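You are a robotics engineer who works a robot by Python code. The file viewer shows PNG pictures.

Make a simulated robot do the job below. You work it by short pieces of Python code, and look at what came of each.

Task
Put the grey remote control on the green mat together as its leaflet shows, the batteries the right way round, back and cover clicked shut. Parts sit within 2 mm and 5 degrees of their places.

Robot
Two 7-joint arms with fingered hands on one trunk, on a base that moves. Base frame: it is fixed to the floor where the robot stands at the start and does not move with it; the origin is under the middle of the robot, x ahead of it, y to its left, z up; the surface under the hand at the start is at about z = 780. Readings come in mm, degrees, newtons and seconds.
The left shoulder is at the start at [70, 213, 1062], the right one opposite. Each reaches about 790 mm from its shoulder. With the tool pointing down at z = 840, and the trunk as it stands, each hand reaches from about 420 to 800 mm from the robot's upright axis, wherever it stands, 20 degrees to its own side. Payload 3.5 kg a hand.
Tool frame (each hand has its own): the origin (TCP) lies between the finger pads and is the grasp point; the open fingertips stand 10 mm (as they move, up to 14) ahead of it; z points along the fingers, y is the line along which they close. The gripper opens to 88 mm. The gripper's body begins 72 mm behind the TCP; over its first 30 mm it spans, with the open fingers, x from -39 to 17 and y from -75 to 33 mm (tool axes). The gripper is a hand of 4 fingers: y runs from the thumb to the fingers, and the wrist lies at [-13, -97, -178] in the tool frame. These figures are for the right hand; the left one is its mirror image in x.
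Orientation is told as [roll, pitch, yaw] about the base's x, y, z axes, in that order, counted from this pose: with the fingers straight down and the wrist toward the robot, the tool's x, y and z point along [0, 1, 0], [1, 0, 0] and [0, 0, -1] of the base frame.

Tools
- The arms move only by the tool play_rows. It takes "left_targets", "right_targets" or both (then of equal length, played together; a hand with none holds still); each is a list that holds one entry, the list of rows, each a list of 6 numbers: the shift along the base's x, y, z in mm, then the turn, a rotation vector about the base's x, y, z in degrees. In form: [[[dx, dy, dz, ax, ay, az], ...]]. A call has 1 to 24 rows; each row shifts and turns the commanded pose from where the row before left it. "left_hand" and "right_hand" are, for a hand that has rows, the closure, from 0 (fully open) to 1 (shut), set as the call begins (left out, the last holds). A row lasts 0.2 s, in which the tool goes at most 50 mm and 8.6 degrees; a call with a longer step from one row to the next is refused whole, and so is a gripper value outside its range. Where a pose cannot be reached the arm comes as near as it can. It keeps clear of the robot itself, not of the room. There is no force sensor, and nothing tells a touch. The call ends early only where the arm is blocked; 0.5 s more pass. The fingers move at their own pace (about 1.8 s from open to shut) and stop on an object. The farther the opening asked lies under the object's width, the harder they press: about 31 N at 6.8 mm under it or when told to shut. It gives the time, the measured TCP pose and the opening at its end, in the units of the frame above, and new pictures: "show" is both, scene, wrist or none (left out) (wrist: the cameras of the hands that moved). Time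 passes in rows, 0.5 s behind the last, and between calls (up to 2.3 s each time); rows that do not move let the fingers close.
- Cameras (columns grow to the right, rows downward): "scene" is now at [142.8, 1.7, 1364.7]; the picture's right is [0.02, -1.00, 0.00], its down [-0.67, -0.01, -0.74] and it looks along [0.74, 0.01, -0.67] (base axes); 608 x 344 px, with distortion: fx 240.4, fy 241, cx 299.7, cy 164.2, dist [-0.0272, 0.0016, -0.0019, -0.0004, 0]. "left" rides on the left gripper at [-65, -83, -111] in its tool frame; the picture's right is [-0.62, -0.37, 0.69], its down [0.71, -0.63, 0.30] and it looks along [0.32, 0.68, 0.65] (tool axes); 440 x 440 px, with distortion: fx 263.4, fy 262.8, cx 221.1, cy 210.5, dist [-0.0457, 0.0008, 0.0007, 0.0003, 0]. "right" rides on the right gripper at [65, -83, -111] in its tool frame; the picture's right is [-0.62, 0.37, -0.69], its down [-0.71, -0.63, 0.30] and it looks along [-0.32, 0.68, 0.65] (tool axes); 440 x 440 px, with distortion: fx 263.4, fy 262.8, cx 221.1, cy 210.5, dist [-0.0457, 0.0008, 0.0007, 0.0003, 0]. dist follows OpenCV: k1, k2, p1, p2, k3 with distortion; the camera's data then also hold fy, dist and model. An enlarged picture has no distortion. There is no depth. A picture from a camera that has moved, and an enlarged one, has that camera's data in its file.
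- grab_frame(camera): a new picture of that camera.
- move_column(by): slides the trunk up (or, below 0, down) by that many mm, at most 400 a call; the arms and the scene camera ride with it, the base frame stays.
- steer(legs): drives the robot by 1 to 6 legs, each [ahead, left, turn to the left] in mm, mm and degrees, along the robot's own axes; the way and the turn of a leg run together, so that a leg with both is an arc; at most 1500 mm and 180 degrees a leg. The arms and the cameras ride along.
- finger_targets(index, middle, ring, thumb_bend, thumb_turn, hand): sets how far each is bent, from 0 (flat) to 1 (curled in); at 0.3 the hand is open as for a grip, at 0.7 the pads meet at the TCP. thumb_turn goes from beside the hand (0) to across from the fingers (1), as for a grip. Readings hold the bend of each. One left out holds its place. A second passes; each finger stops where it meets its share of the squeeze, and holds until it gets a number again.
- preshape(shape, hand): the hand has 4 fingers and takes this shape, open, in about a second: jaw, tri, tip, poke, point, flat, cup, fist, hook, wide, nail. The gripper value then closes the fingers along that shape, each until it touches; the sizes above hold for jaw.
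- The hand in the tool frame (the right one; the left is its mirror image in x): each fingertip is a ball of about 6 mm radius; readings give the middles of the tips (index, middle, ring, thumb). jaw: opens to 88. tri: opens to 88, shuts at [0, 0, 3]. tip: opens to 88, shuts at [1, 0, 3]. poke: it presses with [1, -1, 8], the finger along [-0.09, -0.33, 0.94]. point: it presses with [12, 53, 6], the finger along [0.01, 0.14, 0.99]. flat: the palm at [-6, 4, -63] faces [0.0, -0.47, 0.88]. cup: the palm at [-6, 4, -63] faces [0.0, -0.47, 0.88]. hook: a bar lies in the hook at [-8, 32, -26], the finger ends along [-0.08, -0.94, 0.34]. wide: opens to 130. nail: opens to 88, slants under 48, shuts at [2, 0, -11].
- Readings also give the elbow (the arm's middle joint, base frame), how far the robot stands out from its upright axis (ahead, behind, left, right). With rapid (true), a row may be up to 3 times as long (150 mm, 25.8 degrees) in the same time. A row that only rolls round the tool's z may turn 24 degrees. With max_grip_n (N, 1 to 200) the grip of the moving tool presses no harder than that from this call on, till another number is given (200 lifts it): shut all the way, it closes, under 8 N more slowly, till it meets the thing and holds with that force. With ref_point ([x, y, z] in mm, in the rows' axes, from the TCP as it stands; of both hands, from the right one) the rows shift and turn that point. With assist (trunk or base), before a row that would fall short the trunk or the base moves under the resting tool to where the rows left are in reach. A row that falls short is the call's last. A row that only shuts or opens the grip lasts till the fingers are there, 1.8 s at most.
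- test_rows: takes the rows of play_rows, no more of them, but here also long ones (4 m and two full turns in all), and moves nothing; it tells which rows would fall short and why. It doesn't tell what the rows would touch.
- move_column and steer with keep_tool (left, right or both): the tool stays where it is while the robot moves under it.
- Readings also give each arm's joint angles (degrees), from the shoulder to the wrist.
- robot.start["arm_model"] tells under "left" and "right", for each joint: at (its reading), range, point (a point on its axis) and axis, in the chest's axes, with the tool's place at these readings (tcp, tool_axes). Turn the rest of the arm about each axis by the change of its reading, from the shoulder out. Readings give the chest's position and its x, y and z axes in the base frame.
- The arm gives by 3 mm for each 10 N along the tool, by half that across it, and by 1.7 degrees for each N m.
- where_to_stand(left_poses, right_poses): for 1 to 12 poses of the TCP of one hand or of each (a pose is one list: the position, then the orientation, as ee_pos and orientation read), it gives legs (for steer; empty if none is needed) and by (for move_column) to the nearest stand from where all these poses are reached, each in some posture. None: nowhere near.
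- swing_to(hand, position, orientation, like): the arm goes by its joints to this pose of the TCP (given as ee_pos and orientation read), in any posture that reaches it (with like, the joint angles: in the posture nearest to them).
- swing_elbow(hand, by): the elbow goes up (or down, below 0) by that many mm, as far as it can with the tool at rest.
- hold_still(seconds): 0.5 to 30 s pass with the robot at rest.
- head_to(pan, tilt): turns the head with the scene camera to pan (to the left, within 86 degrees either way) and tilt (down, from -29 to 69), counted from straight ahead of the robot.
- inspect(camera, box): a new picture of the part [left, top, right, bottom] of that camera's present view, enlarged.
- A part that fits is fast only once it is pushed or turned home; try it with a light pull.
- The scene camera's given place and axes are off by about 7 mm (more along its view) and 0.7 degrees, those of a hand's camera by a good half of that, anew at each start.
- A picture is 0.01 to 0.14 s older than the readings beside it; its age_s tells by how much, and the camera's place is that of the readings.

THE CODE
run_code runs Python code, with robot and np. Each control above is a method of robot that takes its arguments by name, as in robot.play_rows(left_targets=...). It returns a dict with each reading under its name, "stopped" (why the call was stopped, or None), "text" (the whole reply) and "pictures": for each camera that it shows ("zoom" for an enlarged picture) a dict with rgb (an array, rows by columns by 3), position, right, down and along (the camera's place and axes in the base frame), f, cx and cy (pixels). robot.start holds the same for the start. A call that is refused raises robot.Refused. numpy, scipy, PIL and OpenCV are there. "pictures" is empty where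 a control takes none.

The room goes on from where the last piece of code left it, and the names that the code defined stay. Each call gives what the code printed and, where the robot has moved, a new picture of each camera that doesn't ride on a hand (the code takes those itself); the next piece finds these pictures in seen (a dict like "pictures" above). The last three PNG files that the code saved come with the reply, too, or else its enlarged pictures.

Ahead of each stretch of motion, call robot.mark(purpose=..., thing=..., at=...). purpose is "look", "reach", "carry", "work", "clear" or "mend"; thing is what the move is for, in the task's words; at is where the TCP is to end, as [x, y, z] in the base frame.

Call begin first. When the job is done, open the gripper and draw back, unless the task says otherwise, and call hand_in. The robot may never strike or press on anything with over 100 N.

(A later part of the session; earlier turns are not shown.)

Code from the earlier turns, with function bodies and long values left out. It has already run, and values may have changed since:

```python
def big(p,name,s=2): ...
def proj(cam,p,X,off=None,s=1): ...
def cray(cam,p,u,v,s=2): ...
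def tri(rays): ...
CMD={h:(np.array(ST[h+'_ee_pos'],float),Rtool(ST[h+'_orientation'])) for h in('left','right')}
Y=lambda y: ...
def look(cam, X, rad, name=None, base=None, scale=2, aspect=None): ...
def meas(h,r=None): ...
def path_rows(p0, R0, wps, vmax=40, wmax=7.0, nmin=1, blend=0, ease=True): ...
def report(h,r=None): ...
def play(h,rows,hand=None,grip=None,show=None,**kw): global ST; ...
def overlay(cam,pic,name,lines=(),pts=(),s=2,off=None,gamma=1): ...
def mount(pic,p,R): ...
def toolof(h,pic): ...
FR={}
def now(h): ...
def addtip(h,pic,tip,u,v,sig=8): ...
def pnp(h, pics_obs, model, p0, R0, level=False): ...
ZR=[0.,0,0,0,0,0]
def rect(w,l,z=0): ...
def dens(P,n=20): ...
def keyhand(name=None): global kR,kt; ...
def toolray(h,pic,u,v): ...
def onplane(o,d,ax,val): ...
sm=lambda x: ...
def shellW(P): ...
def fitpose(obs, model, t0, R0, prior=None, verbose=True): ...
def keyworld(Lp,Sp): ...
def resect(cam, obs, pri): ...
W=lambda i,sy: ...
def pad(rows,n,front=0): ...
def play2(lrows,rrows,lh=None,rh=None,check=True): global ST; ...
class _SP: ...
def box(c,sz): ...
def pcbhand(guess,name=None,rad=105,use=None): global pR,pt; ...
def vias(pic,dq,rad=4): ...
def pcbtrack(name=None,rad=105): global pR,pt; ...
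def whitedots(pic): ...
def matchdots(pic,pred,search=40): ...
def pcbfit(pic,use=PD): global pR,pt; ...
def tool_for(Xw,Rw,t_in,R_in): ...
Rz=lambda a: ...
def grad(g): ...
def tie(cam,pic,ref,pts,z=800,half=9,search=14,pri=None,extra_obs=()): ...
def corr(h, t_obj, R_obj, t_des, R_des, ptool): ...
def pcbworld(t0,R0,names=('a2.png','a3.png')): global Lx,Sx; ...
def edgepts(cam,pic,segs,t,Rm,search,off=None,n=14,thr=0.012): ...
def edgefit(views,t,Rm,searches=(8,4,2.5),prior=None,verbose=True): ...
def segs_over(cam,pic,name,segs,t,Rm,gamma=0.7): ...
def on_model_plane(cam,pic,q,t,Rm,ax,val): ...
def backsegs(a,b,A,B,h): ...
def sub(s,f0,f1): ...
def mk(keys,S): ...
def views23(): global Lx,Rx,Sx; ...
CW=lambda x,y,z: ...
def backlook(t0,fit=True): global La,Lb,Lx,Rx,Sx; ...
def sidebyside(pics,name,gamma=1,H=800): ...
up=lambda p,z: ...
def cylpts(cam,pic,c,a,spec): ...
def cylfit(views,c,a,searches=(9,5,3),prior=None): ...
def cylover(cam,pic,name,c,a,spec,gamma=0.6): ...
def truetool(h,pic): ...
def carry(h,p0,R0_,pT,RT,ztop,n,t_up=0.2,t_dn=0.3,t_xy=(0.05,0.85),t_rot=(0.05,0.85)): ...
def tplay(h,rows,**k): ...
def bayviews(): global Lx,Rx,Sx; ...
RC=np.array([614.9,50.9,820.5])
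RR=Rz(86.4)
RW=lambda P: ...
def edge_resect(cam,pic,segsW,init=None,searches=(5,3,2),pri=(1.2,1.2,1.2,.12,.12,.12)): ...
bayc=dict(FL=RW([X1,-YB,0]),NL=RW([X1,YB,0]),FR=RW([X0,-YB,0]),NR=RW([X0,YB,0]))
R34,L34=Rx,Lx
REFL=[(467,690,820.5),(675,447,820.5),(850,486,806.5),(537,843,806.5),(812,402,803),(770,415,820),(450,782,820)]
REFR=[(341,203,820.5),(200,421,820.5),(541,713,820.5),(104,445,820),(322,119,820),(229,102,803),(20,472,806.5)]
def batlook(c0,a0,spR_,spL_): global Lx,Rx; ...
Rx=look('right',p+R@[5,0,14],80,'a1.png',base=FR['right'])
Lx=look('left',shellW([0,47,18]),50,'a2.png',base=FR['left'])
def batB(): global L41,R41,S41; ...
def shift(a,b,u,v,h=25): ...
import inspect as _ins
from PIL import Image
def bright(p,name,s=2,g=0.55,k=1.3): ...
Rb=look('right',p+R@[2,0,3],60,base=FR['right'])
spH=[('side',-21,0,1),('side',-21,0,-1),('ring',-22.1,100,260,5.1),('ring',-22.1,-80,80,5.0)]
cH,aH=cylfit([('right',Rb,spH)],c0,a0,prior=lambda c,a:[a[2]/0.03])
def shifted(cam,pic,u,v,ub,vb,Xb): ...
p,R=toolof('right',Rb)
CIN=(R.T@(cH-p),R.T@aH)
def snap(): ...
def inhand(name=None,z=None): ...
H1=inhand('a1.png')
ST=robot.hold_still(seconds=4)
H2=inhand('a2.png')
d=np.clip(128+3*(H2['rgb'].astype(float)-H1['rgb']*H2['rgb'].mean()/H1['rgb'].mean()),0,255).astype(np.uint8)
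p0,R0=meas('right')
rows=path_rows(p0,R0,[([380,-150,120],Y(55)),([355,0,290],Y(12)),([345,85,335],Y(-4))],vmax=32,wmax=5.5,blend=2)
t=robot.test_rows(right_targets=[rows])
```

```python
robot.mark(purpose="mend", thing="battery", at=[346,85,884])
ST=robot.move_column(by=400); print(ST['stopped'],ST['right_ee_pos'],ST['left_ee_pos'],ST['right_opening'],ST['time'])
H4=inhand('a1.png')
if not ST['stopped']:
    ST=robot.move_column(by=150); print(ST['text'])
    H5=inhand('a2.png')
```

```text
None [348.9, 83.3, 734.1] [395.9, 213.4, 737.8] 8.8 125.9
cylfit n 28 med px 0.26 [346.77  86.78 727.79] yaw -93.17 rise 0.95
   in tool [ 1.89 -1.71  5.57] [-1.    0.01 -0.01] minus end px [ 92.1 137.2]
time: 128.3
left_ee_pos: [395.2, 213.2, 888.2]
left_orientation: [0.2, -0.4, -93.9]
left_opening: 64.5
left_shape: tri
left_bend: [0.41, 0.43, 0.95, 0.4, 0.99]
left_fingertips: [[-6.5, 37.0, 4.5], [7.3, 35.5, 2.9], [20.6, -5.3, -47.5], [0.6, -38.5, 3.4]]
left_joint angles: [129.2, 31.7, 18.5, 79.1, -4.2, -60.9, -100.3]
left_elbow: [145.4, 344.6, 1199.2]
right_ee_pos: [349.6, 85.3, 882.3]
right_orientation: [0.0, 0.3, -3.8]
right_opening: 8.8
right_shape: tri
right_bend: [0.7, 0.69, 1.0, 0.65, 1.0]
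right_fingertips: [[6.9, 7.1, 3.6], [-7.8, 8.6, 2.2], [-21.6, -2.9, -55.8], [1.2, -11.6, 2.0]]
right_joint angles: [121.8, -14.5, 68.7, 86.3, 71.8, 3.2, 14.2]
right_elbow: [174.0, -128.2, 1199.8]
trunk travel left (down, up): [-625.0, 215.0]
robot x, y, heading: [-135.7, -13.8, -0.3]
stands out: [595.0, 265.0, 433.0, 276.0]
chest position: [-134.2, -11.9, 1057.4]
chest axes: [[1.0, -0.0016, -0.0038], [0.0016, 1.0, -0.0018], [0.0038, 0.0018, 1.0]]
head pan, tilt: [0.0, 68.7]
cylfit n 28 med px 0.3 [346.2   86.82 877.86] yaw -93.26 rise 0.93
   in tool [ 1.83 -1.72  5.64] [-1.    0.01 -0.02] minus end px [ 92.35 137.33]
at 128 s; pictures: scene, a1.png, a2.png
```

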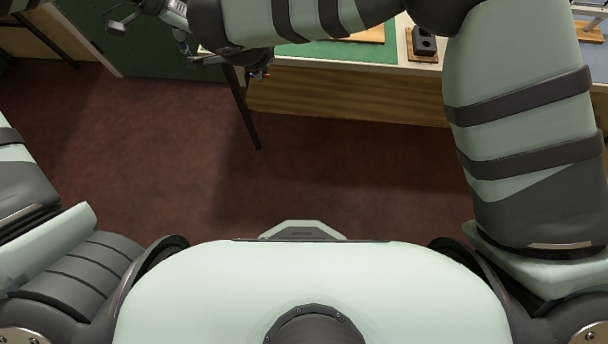

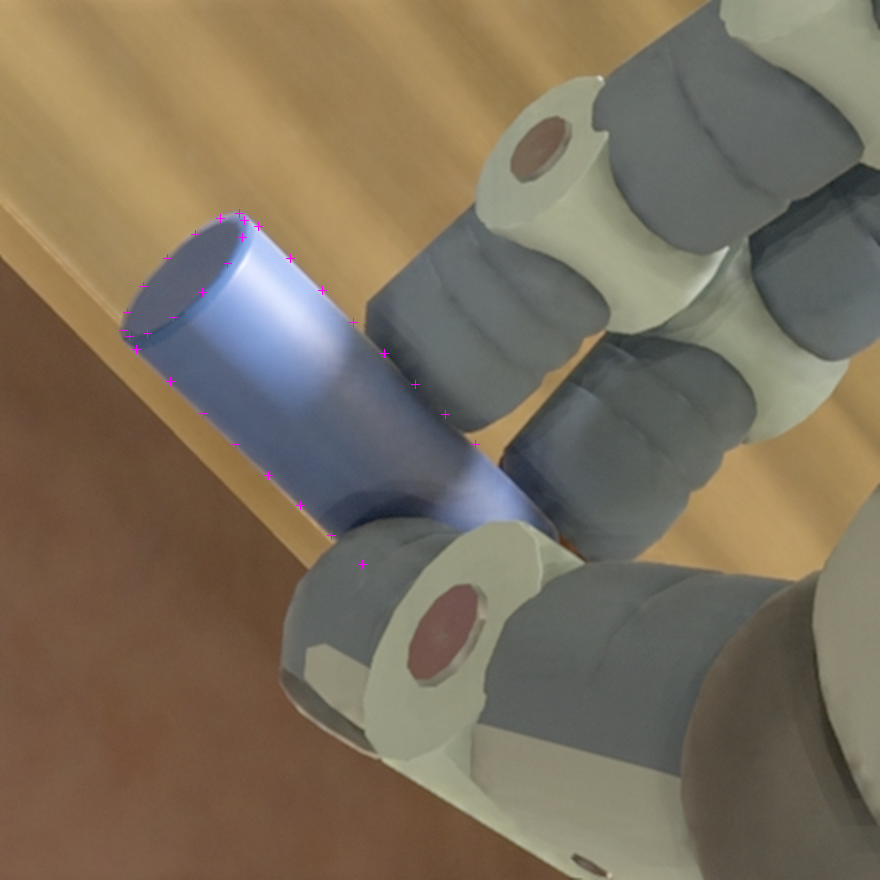

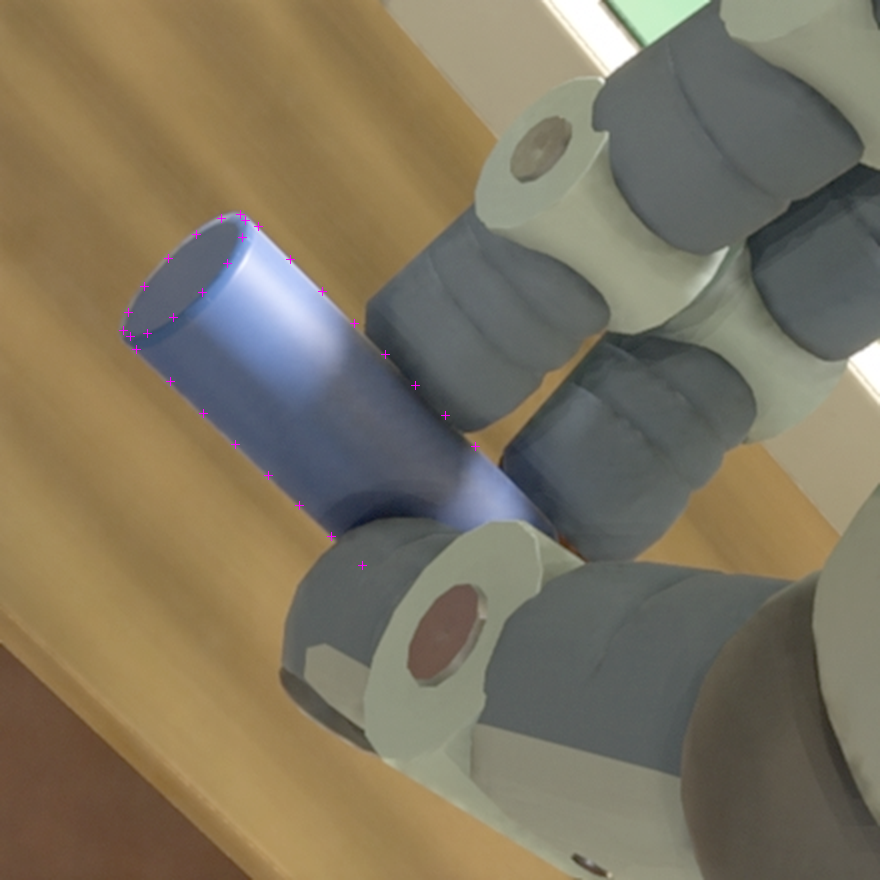

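```python
robot.mark(purpose="mend", thing="battery", at=[620,85,882])
ST=robot.steer(legs=[[271,0,0]]); print(ST['text'])
H6=inhand('a2.png')
now('left'); now('right'); sidebyside
big(FR['left'],'l.png'); big(FR['right'],'r.png')
print(REFL); print(REFR); print(bayc)
```

```text
time: 131.0
left_ee_pos: [670.9, 210.9, 889.0]
left_orientation: [0.3, -0.4, -93.9]
left_opening: 64.5
left_shape: tri
left_bend: [0.41, 0.43, 0.95, 0.4, 0.99]
left_fingertips: [[-6.5, 37.0, 4.5], [7.3, 35.5, 2.9], [20.6, -5.3, -47.5], [0.6, -38.5, 3.4]]
left_joint angles: [129.2, 31.8, 18.5, 79.1, -4.2, -61.0, -100.3]
left_elbow: [421.8, 342.3, 1196.9]
right_ee_pos: [623.6, 83.2, 885.1]
right_orientation: [0.0, 0.3, -4.0]
right_opening: 8.8
right_shape: tri
right_bend: [0.7, 0.69, 1.0, 0.65, 1.0]
right_fingertips: [[6.9, 7.1, 3.6], [-7.8, 8.6, 2.2], [-21.6, -2.9, -55.8], [1.2, -11.6, 2.0]]
right_joint angles: [121.8, -14.5, 68.7, 86.2, 71.8, 3.2, 14.1]
right_elbow: [448.4, -130.5, 1196.6]
trunk travel left (down, up): [-622.0, 218.0]
robot x, y, heading: [136.4, -11.6, 0.1]
stands out: [595.0, 265.0, 433.0, 276.0]
chest position: [141.0, -13.8, 1058.2]
chest axes: [[1.0, -0.0031, -0.0042], [0.0031, 1.0, -0.0017], [0.0042, 0.0017, 1.0]]
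head pan, tilt: [0.0, 68.7]
cylfit n 29 med px 0.2 [623.57  84.65 876.32] yaw -92.32 rise -0.27
   in tool [ 1.42 -0.6   7.3 ] [-1.    0.03  0.  ] minus end px [ 91.39 137.96]
[(467, 690, 820.5), (675, 447, 820.5), (850, 486, 806.5), (537, 843, 806.5), (812, 402, 803), (770, 415, 820), (450, 782, 820)]
[(341, 203, 820.5), (200, 421, 820.5), (541, 713, 820.5), (104, 445, 820), (322, 119, 820), (229, 102, 803), (20, 472, 806.5)]
{'FL': array([635.37, 123.06, 820.5 ]), 'NL': array([603.63, 125.05, 820.5 ]), 'FR': array([632.1 ,  71.06, 820.5 ]), 'NR': array([600.36,  73.06, 820.5 ])}
at 131 s; pictures: scene, a2.png, l.png, r.png
```

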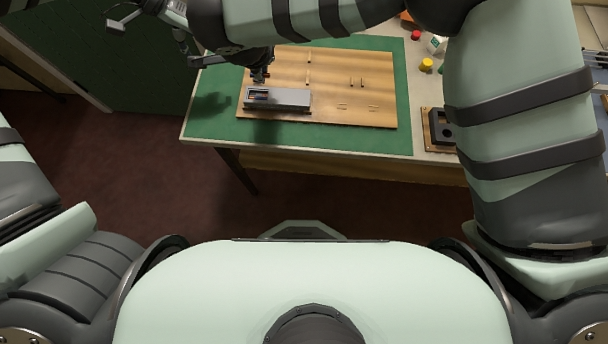

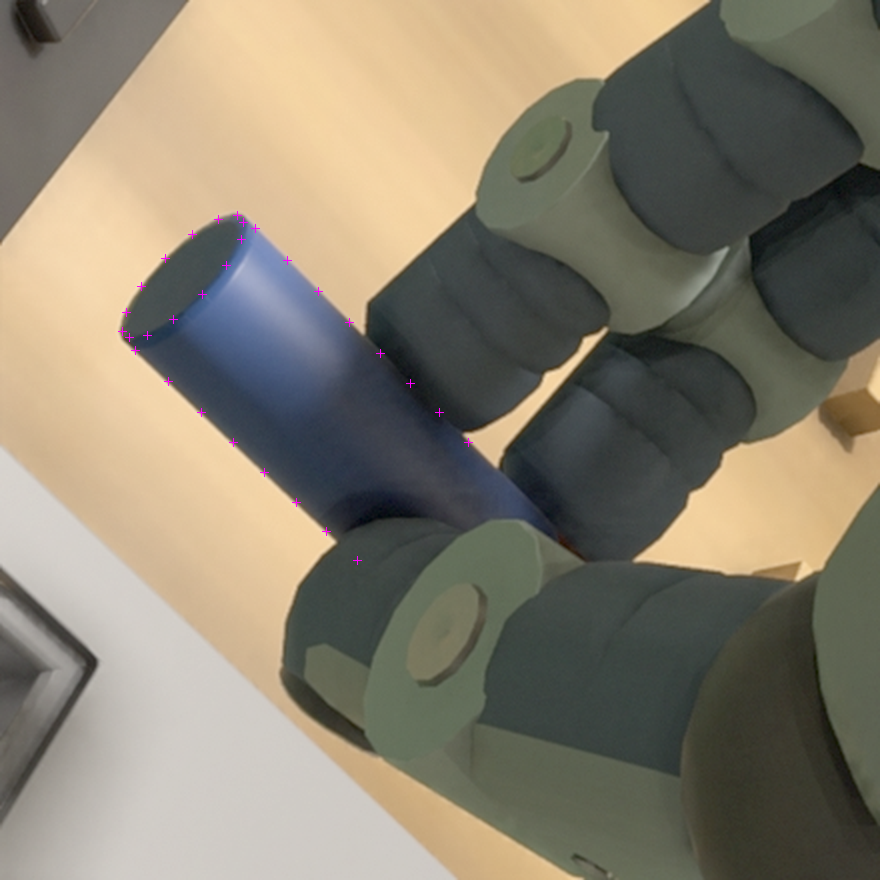

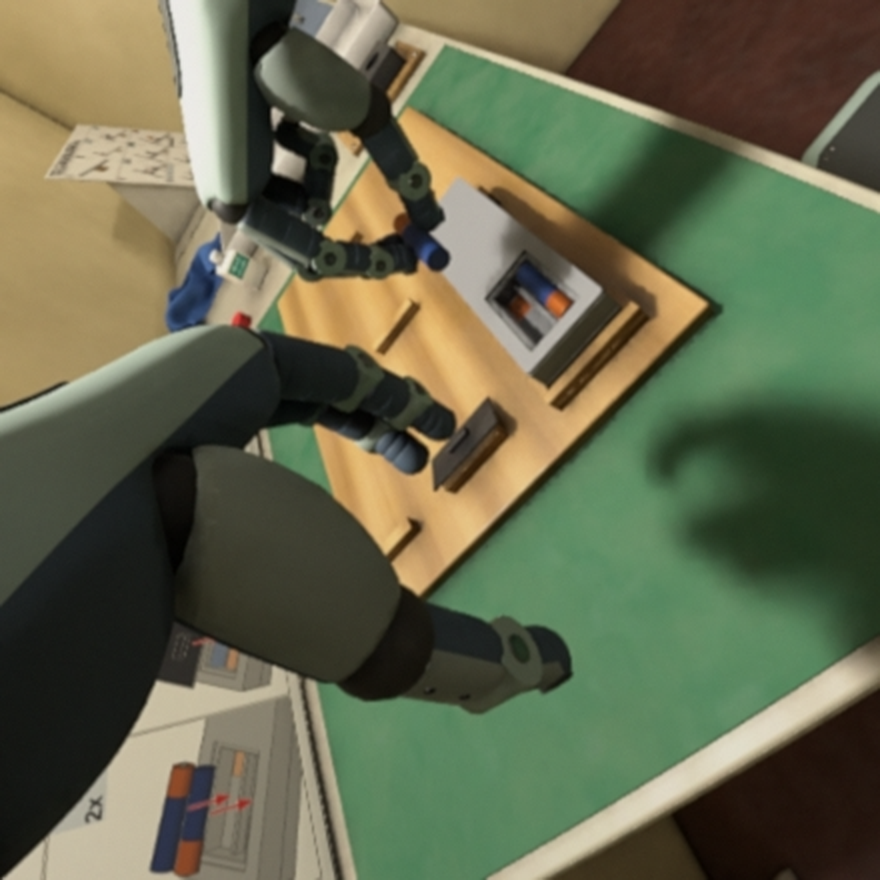

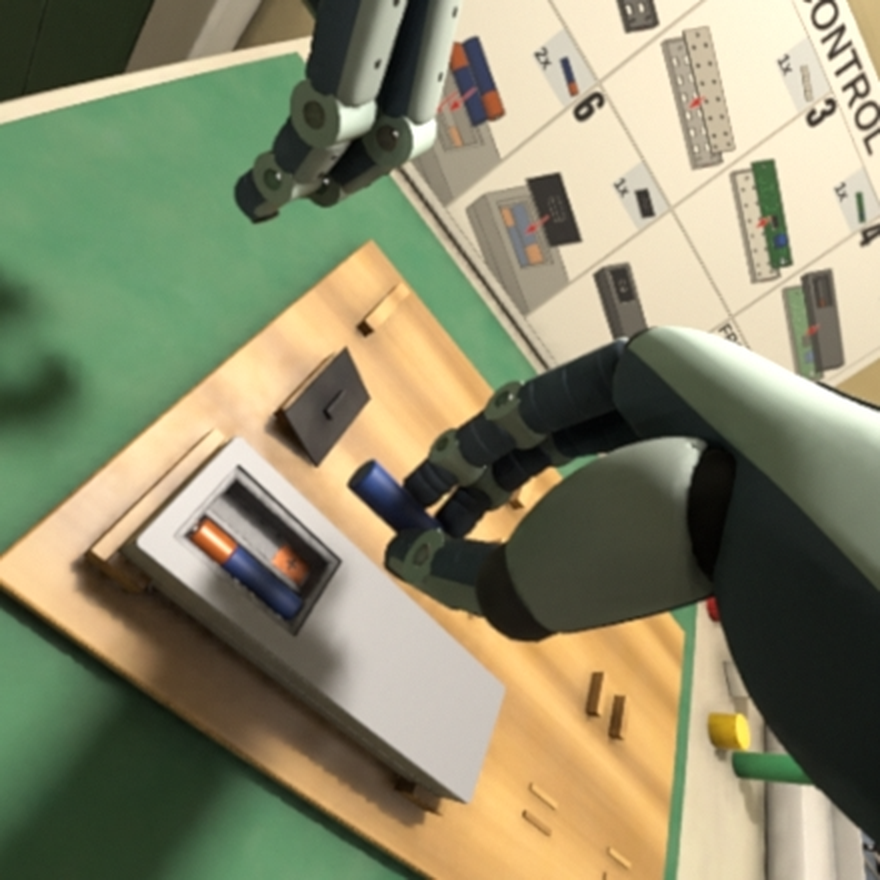

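```python
FS=RW([47.25,-7.2,0]); print(FS)
p0,R0=toolof('right',FR['right']); print(p0)
tgt=FS+np.array([1.2,-1.7,5.9+14]); d=tgt-0.5*(p0+meas('right')[0]); print(d)
robot.mark(purpose="carry", thing="battery", at=[float(x) for x in tgt])
w=np.array([0.2,0.35,0.3,0.15]); wx=np.array([0.3,0.4,0.25,0.05])
rows=[[d[0]*wx[i],d[1]*wx[i],d[2]*w[i],0,0,0] for i in range(4)]
CMD['right']=meas('right'); tplay('right',rows)
p,R=now('right'); c0=p+R@[1.6,-1.3,5.9]; a0=R@[-1,0.01,-0.02]
spLB=[('side',-21,-10,1),('side',-21,-10,-1),('ring',-22.1,100,260,5.1),('ring',-22.1,-80,80,5.0)]
cB,aB=batlook(c0,a0,spH,spLB)
```

```text
[625.05  97.6  820.5 ]
[624.12  83.2  883.62]
[  2.39  12.71 -43.96]
right [625.5, 95.0, 840.1] [0.0, 0.2, -4.0] open 8.8 stop None t 132.8
  tips [[6.9, 7.1, 3.6], [-7.8, 8.6, 2.2], [-21.6, -2.9, -55.8], [1.2, -11.6, 2.0]] q [116.7, -18.5, 64.5, 83.0, 69.0, 6.5, 15.6]
tie left 6 of 7 [ 0.08  2.78  0.32 -0.1   0.03 -0.44] med res px 0.2
tie right 4 of 7 [ 0.74 -1.85  1.91  0.53 -0.05 -0.4 ] med res px 0.26
cylfit n 48 med px 0.65 [622.91  94.76 831.49] yaw -92.98 rise -3.58
in remote frame [44.27 -5.24 10.99] in tool [-0.59 -5.8   8.32]
at 133 s; pictures: scene, a1.png, a2.png
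```

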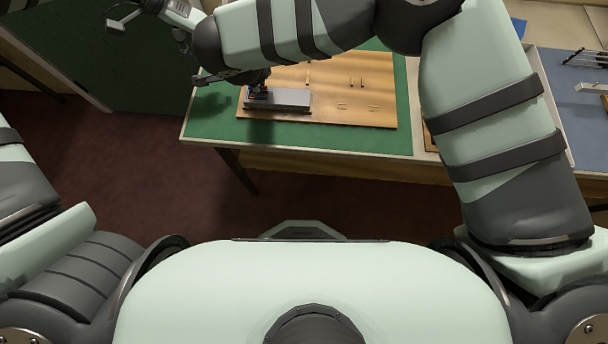

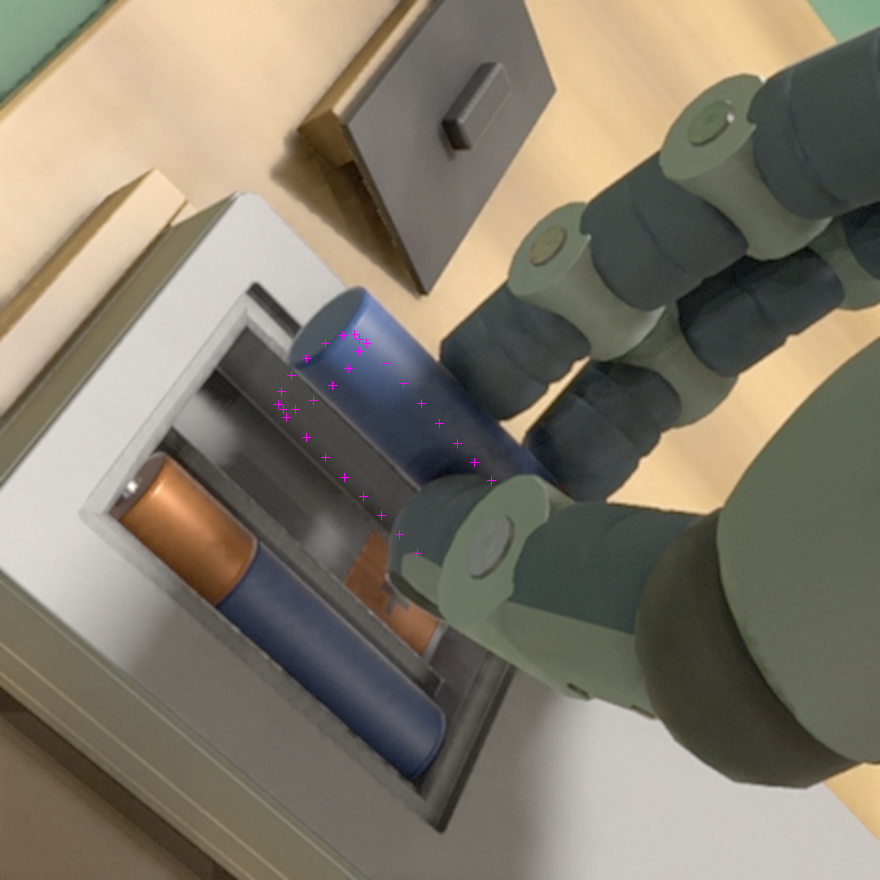

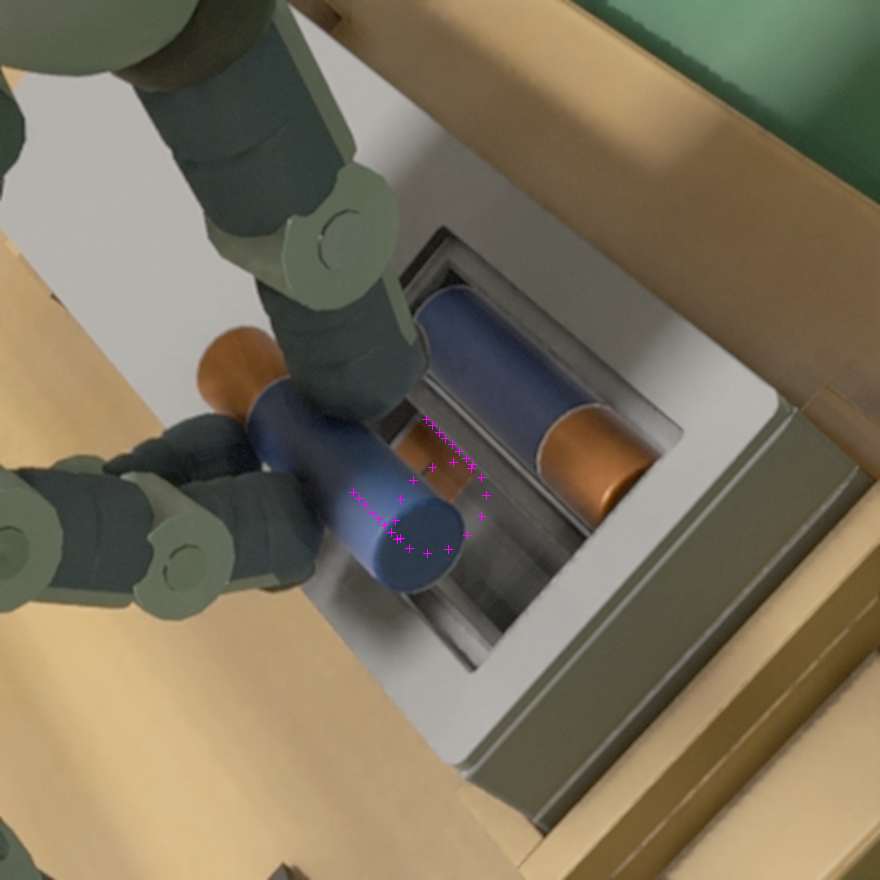

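```python
tie('left',Lx,L34,REFL,search=20,pri=[3,3,3,.15,.15,.15]); tie('right',Rx,R34,REFR,search=35,pri=[3,3,3,.15,.15,.15])
Xm,e=tri([cray('right',Rx,327,328),cray('left',Lx,418,545)]); print(Xm,e)
a0=RR@[-1,0,0]; c0=Xm+a0*22.1
spLB=[('side',-21,-12,1),('side',-21,-12,-1),('ring',-22.1,100,260,5.1),('ring',-22.1,-80,80,5.0),('ring',7.9,-60,60),('ring',21.1,-70,70,5.1)]
cB,aB=cylfit([('right',Rx,spH),('left',Lx,spLB)],c0,a0); p,R=truetool('right',Rx); print('remote frame',RR.T@(cB-RC),'in tool',R.T@(cB-p),'true tool',p)
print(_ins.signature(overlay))
bs=[(bayc[a],bayc[b]) for a,b in(('FL','NL'),('NL','NR'),('NR','FR'),('FR','FL'))]
overlay('right',Rx,'a1.png',[],[q[0] for q in cylpts('right',Rx,cB,aB,spH)]+list(bayc.values()),gamma=0.7)
overlay('left',Lx,'a2.png',[],[q[0] for q in cylpts('left',Lx,cB,aB,spLB)]+list(bayc.values()),gamma=0.7)
```

```text
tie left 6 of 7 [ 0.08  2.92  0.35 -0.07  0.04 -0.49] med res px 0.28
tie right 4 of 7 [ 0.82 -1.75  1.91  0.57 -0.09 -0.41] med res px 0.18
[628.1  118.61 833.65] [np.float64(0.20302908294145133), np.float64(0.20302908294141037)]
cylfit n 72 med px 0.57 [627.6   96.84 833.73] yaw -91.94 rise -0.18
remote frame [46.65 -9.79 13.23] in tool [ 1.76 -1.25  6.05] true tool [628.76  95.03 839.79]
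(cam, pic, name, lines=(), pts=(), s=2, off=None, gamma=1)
at 133 s; pictures: a1.png, a2.png
```

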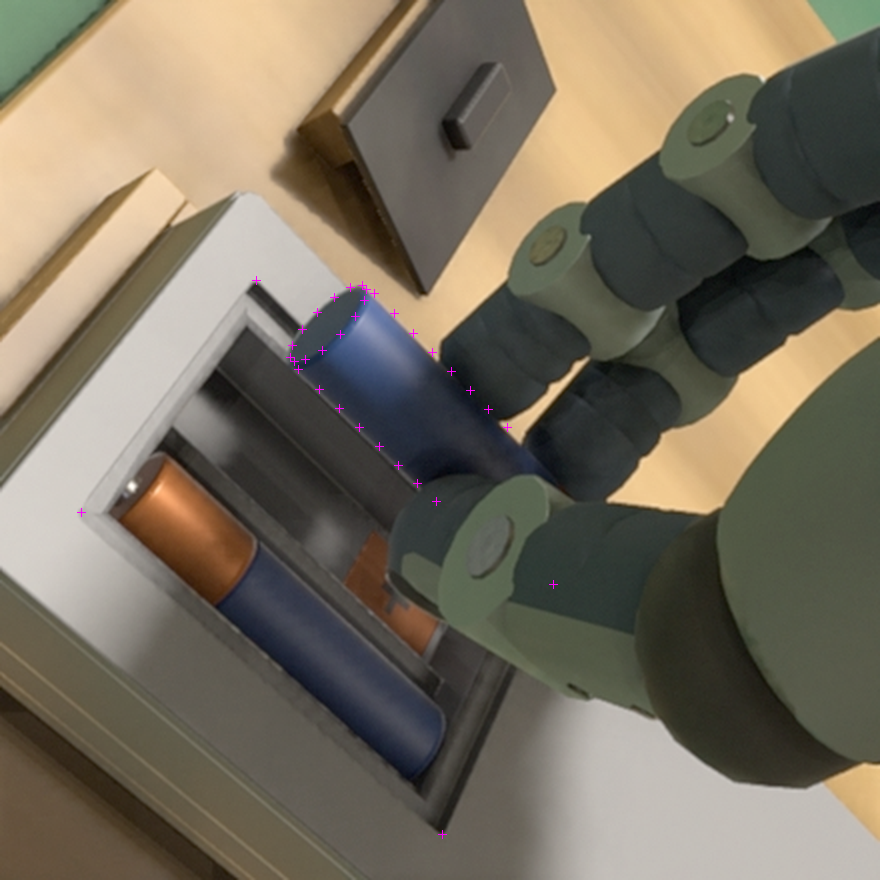

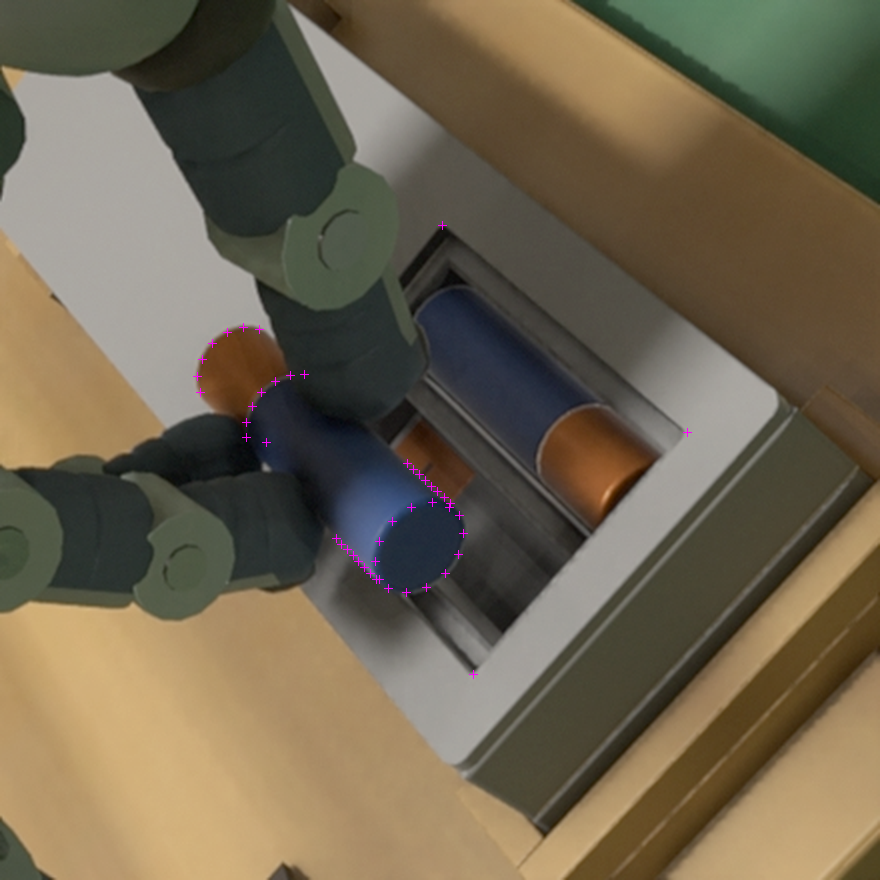

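```python
d=RR@(np.array([47.25,-7.2,4.2])-RR.T@(cB-RC)); print(d)
robot.mark(purpose="carry", thing="battery", at=[623,96,831])
play('right',[[d[0]*.8,d[1]*.8,d[2]*.45,0,0,-1.3],[d[0]*.2,d[1]*.2,d[2]*.4,0,0,0],[0,0,d[2]*.15,0,0,0]])
def batlook2(c0,a0):
    global Rx,Lx
    p,R=now('right'); Rx=look('right',p+R@[5,0,8],80,base=FR['right']); now('left'); Lx=look('left',shellW([0,47,22]),50,base=FR['left'])
    tie('left',Lx,L34,REFL,search=20,pri=[3,3,3,.15,.15,.15]); tie('right',Rx,R34,REFR,search=35,pri=[3,3,3,.15,.15,.15])
    p,R=truetool('right',Rx); c0=p+R@[1.76,-1.25,6.05]
    c,a=cylfit([('right',Rx,spH),('left',Lx,spLB)],c0,a0); print('in remote frame',RR.T@(c-RC),'in tool',R.T@(c-p))
    overlay('right',Rx,'a1.png',[],[q[0] for q in cylpts('right',Rx,c,a,spH)]+list(bayc.values()),gamma=0.7)
    overlay('left',Lx,'a2.png',[],[q[0] for q in cylpts('left',Lx,c,a,spLB)]+list(bayc.values()),gamma=0.7); return c,a
cB,aB=batlook2(cB+d,RR@[-1,0,0])
```

```text
[-2.55  0.76 -9.03]
right [622.9, 95.9, 830.7] [-0.1, 0.2, -5.2] open 8.8 stop None t 133.8
  tips [[6.9, 7.1, 3.6], [-7.8, 8.6, 2.2], [-21.6, -2.9, -55.8], [1.2, -11.6, 2.0]] q [115.7, -19.7, 63.9, 82.3, 69.5, 6.8, 17.2]
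tie left 7 of 7 [ 0.25  2.61  0.62 -0.13 -0.01 -0.48] med res px 0.23
tie right 6 of 7 [ 0.87 -2.35  2.24  0.41 -0.14 -0.32] med res px 0.33
cylfit n 73 med px 0.57 [625.33  97.49 825.63] yaw -92.74 rise -0.36
in remote frame [47.15 -7.48  5.13] in tool [ 2.05 -1.29  5.92]
at 134 s; pictures: scene, a1.png, a2.png
```

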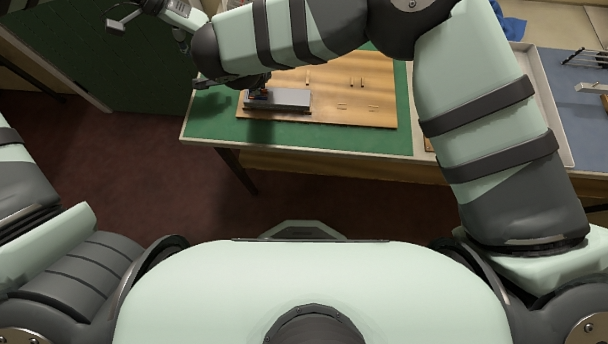

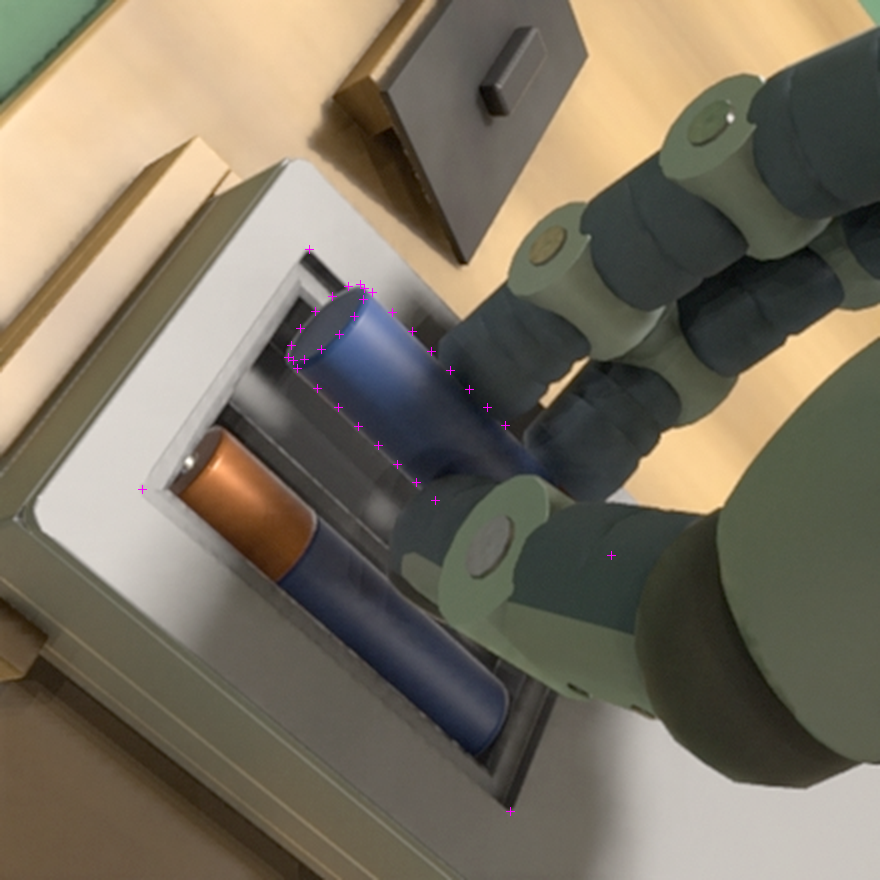

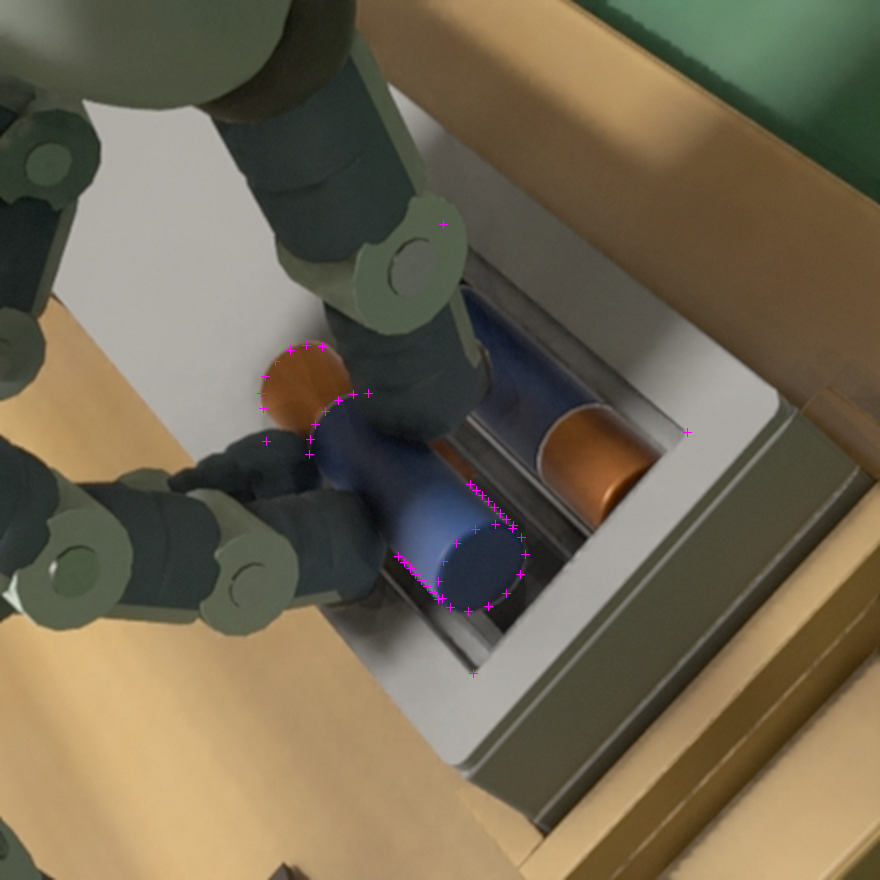

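```python
play('right',[[-0.2,0.1,-1.4,0,0,-0.5]])
robot.mark(purpose="clear", thing="battery", at=[623,96,829.5])
play('right',[ZR,ZR],hand=0.76)
p,R=now('right'); Rx=look('right',p+R@[5,0,12],80,base=FR['right']); now('left'); Lx=look('left',shellW([0,47,22]),50,base=FR['left'])
bright(Rx,'a1.png',g=0.7,k=1.1); bright(Lx,'a2.png',g=0.7,k=1.1)
```

```text
right [622.5, 96.0, 830.3] [-0.1, 0.2, -5.9] open 8.8 stop None t 134.5
  tips [[6.9, 7.1, 3.6], [-7.8, 8.6, 2.2], [-21.6, -2.9, -55.8], [1.2, -10.9, 2.1]] q [115.6, -20.0, 63.9, 82.0, 69.9, 6.7, 17.7]
right [623.5, 97.0, 830.6] [-0.2, 0.3, -5.9] open 21.5 stop None t 136.2
  tips [[7.2, 17.0, 2.7], [-7.3, 14.7, 3.6], [-21.3, -5.8, -47.5], [0.2, -16.9, 1.7]] q [115.6, -20.0, 63.8, 81.9, 69.9, 6.6, 17.7]
at 136 s; pictures: scene, a1.png, a2.png
```

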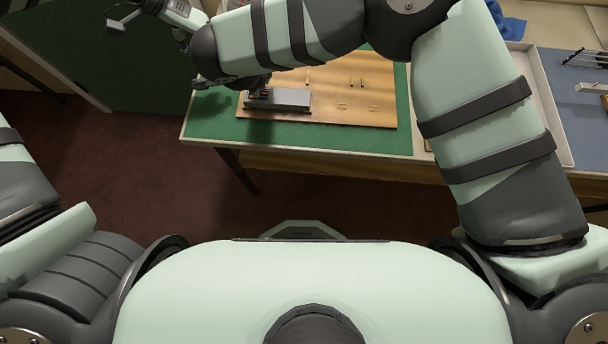

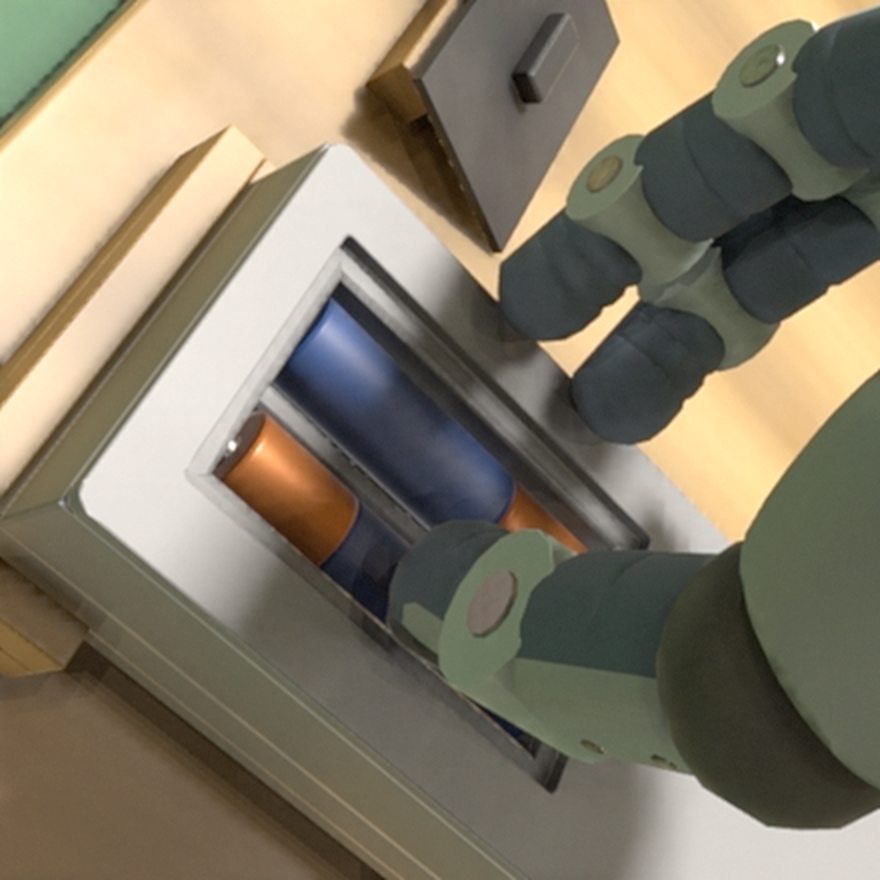

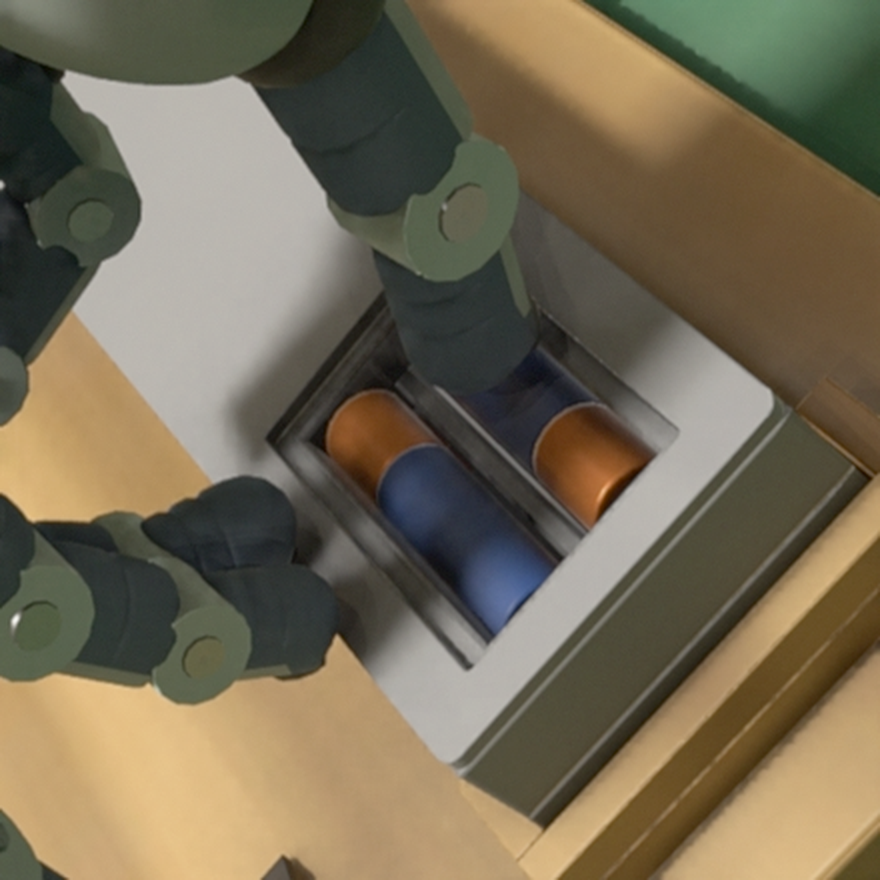

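```python
tie('left',Lx,L34,REFL,search=20,pri=[3,3,3,.15,.15,.15]); tie('right',Rx,R34,REFR,search=35,pri=[3,3,3,.15,.15,.15])
sR=[('side',-19,5,1),('side',-19,5,-1),('ring',7.9,-70,20)]
sL=[('side',-12,18,1),('side',-12,18,-1),('ring',7.9,-70,70),('ring',21.1,-70,70,5.1)]
cB,aB=cylfit([('right',Rx,sR),('left',Lx,sL)],RW([48,-7.2,-7.3]),RR@[-1,0,0]); print('B',RR.T@(cB-RC))
sRA=[('side',9,20,1),('ring',7.9,-70,50),('ring',21.1,-70,50,5.1)]
sLA=[('side',0,19,1),('ring',7.9,-70,70)]
cA,aA=cylfit([('right',Rx,sRA),('left',Lx,sLA)],RW([47.2,7.3,-7.3]),RR@[1,0,0],prior=lambda c,a:[a[2]/0.01,(RR.T@a)[1]/0.01]); print('A',RR.T@(cA-RC))
overlay('right',Rx,'a1.png',[],[q[0] for q in cylpts('right',Rx,cB,aB,sR+[('ring',-22.1,-80,80,5.1)])]+[q[0] for q in cylpts('right',Rx,cA,aA,sRA)]+list(bayc.values()),gamma=0.6)
overlay('left',Lx,'a2.png',[],[q[0] for q in cylpts('left',Lx,cB,aB,sL+[('ring',-22.1,-80,80,5.1)])]+[q[0] for q in cylpts('left',Lx,cA,aA,sLA)]+list(bayc.values()),gamma=0.6)
z=look('right',RW([69,0,-5]),28,base=FR['right']); bright(z,'a3.png',g=0.6,k=1.1)
```

```text
tie left 5 of 7 [ 0.33  2.26 -0.58 -0.15  0.02 -0.47] med res px 0.38
tie right 6 of 7 [ 0.81 -0.1   1.04  0.85  0.03 -0.45] med res px 0.33
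cylfit n 52 med px 0.46 [625.19  98.11 813.8 ] yaw -94.22 rise 1.2
B [47.77 -7.3  -6.7 ]
cylfit n 35 med px 0.26 [611.1   97.94 813.04] yaw 86.39 rise -2.75
A [46.7   6.74 -7.46]
at 136 s; pictures: a1.png, a2.png, a3.png
```

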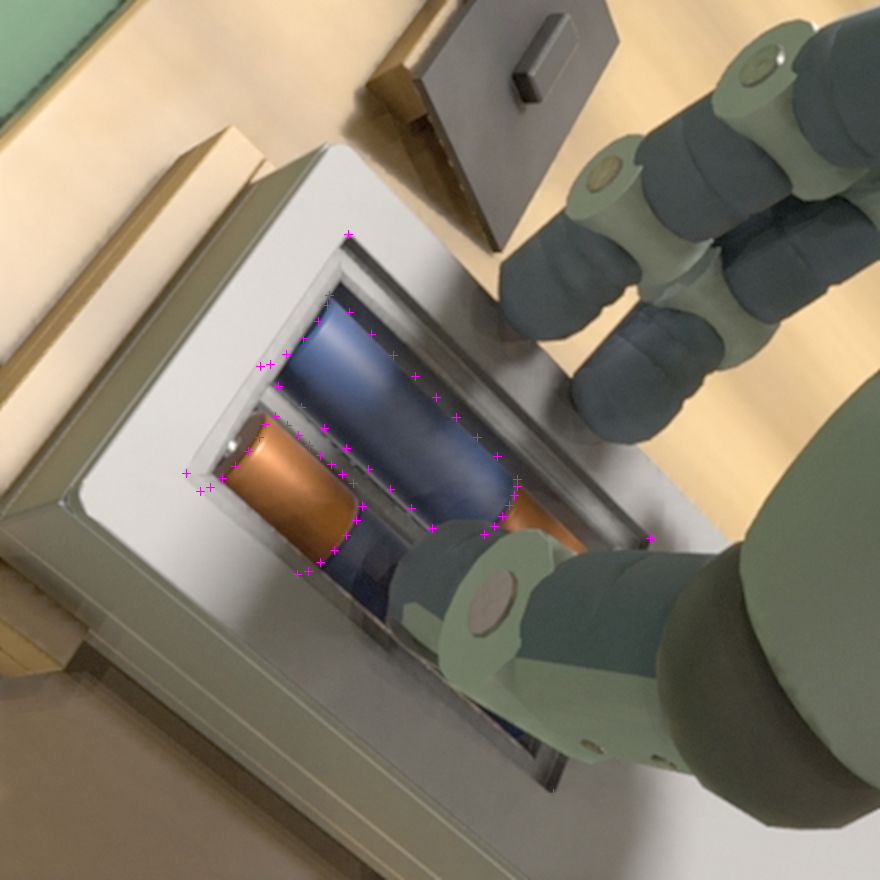

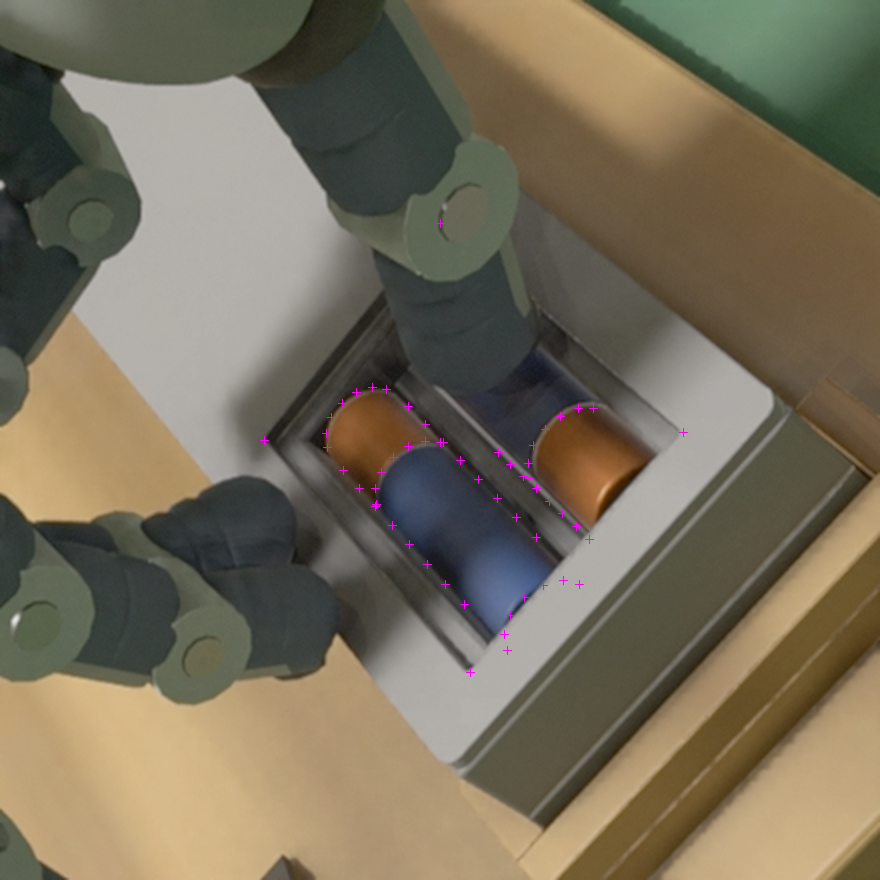

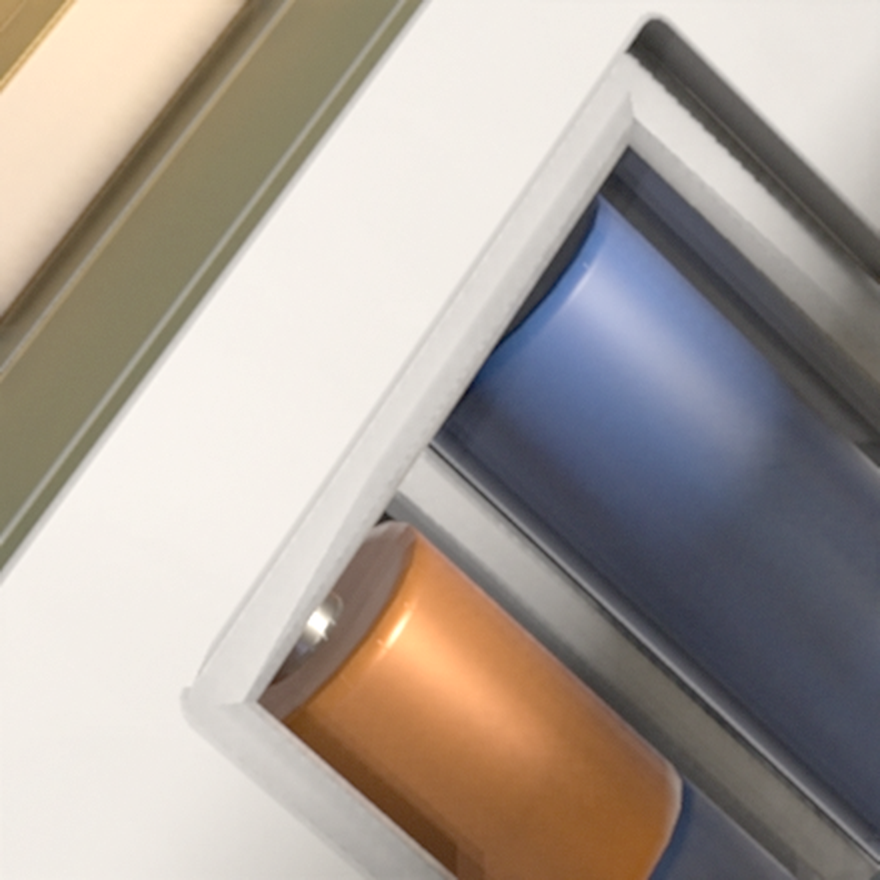

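```python
cc=(cFL+cFR+cNL+cNR)/4; print(cc)
Rc1=look('right',cc,32,base=FR['right']); bright(Rc1,'a1.png',g=0.55,k=1.1)
Lc1=look('left',cc,28,base=FR['left']); bright(Lc1,'a2.png',g=0.55,k=1.1)
big(FR['right'],'r.png')
```

```text
Traceback (most recent call last):
  File "code123", line 1, in <module>
    cc=(cFL+cFR+cNL+cNR)/4; print(cc)
        ^^^
NameError: name 'cFL' is not defined
at 136 s; pictures: none, as the robot has not moved
```

```python
cFL=np.array([724.2,118.9,809.2]);cFR=np.array([723.2,92.3,793.5]);cNL=np.array([672.9,122.0,808.9]);cNR=np.array([671.8,95.5,793.4])
cc=(cFL+cFR+cNL+cNR)/4; print(cc)
Rc1=look('right',cc,32,base=FR['right']); bright(Rc1,'a1.png',g=0.55,k=1.1)
Lc1=look('left',cc,28,base=FR['left']); bright(Lc1,'a2.png',g=0.55,k=1.1)
big(FR['right'],'r.png')
```

```text
[698.03 107.17 801.25]
at 136 s; pictures: a1.png, a2.png, r.png
```

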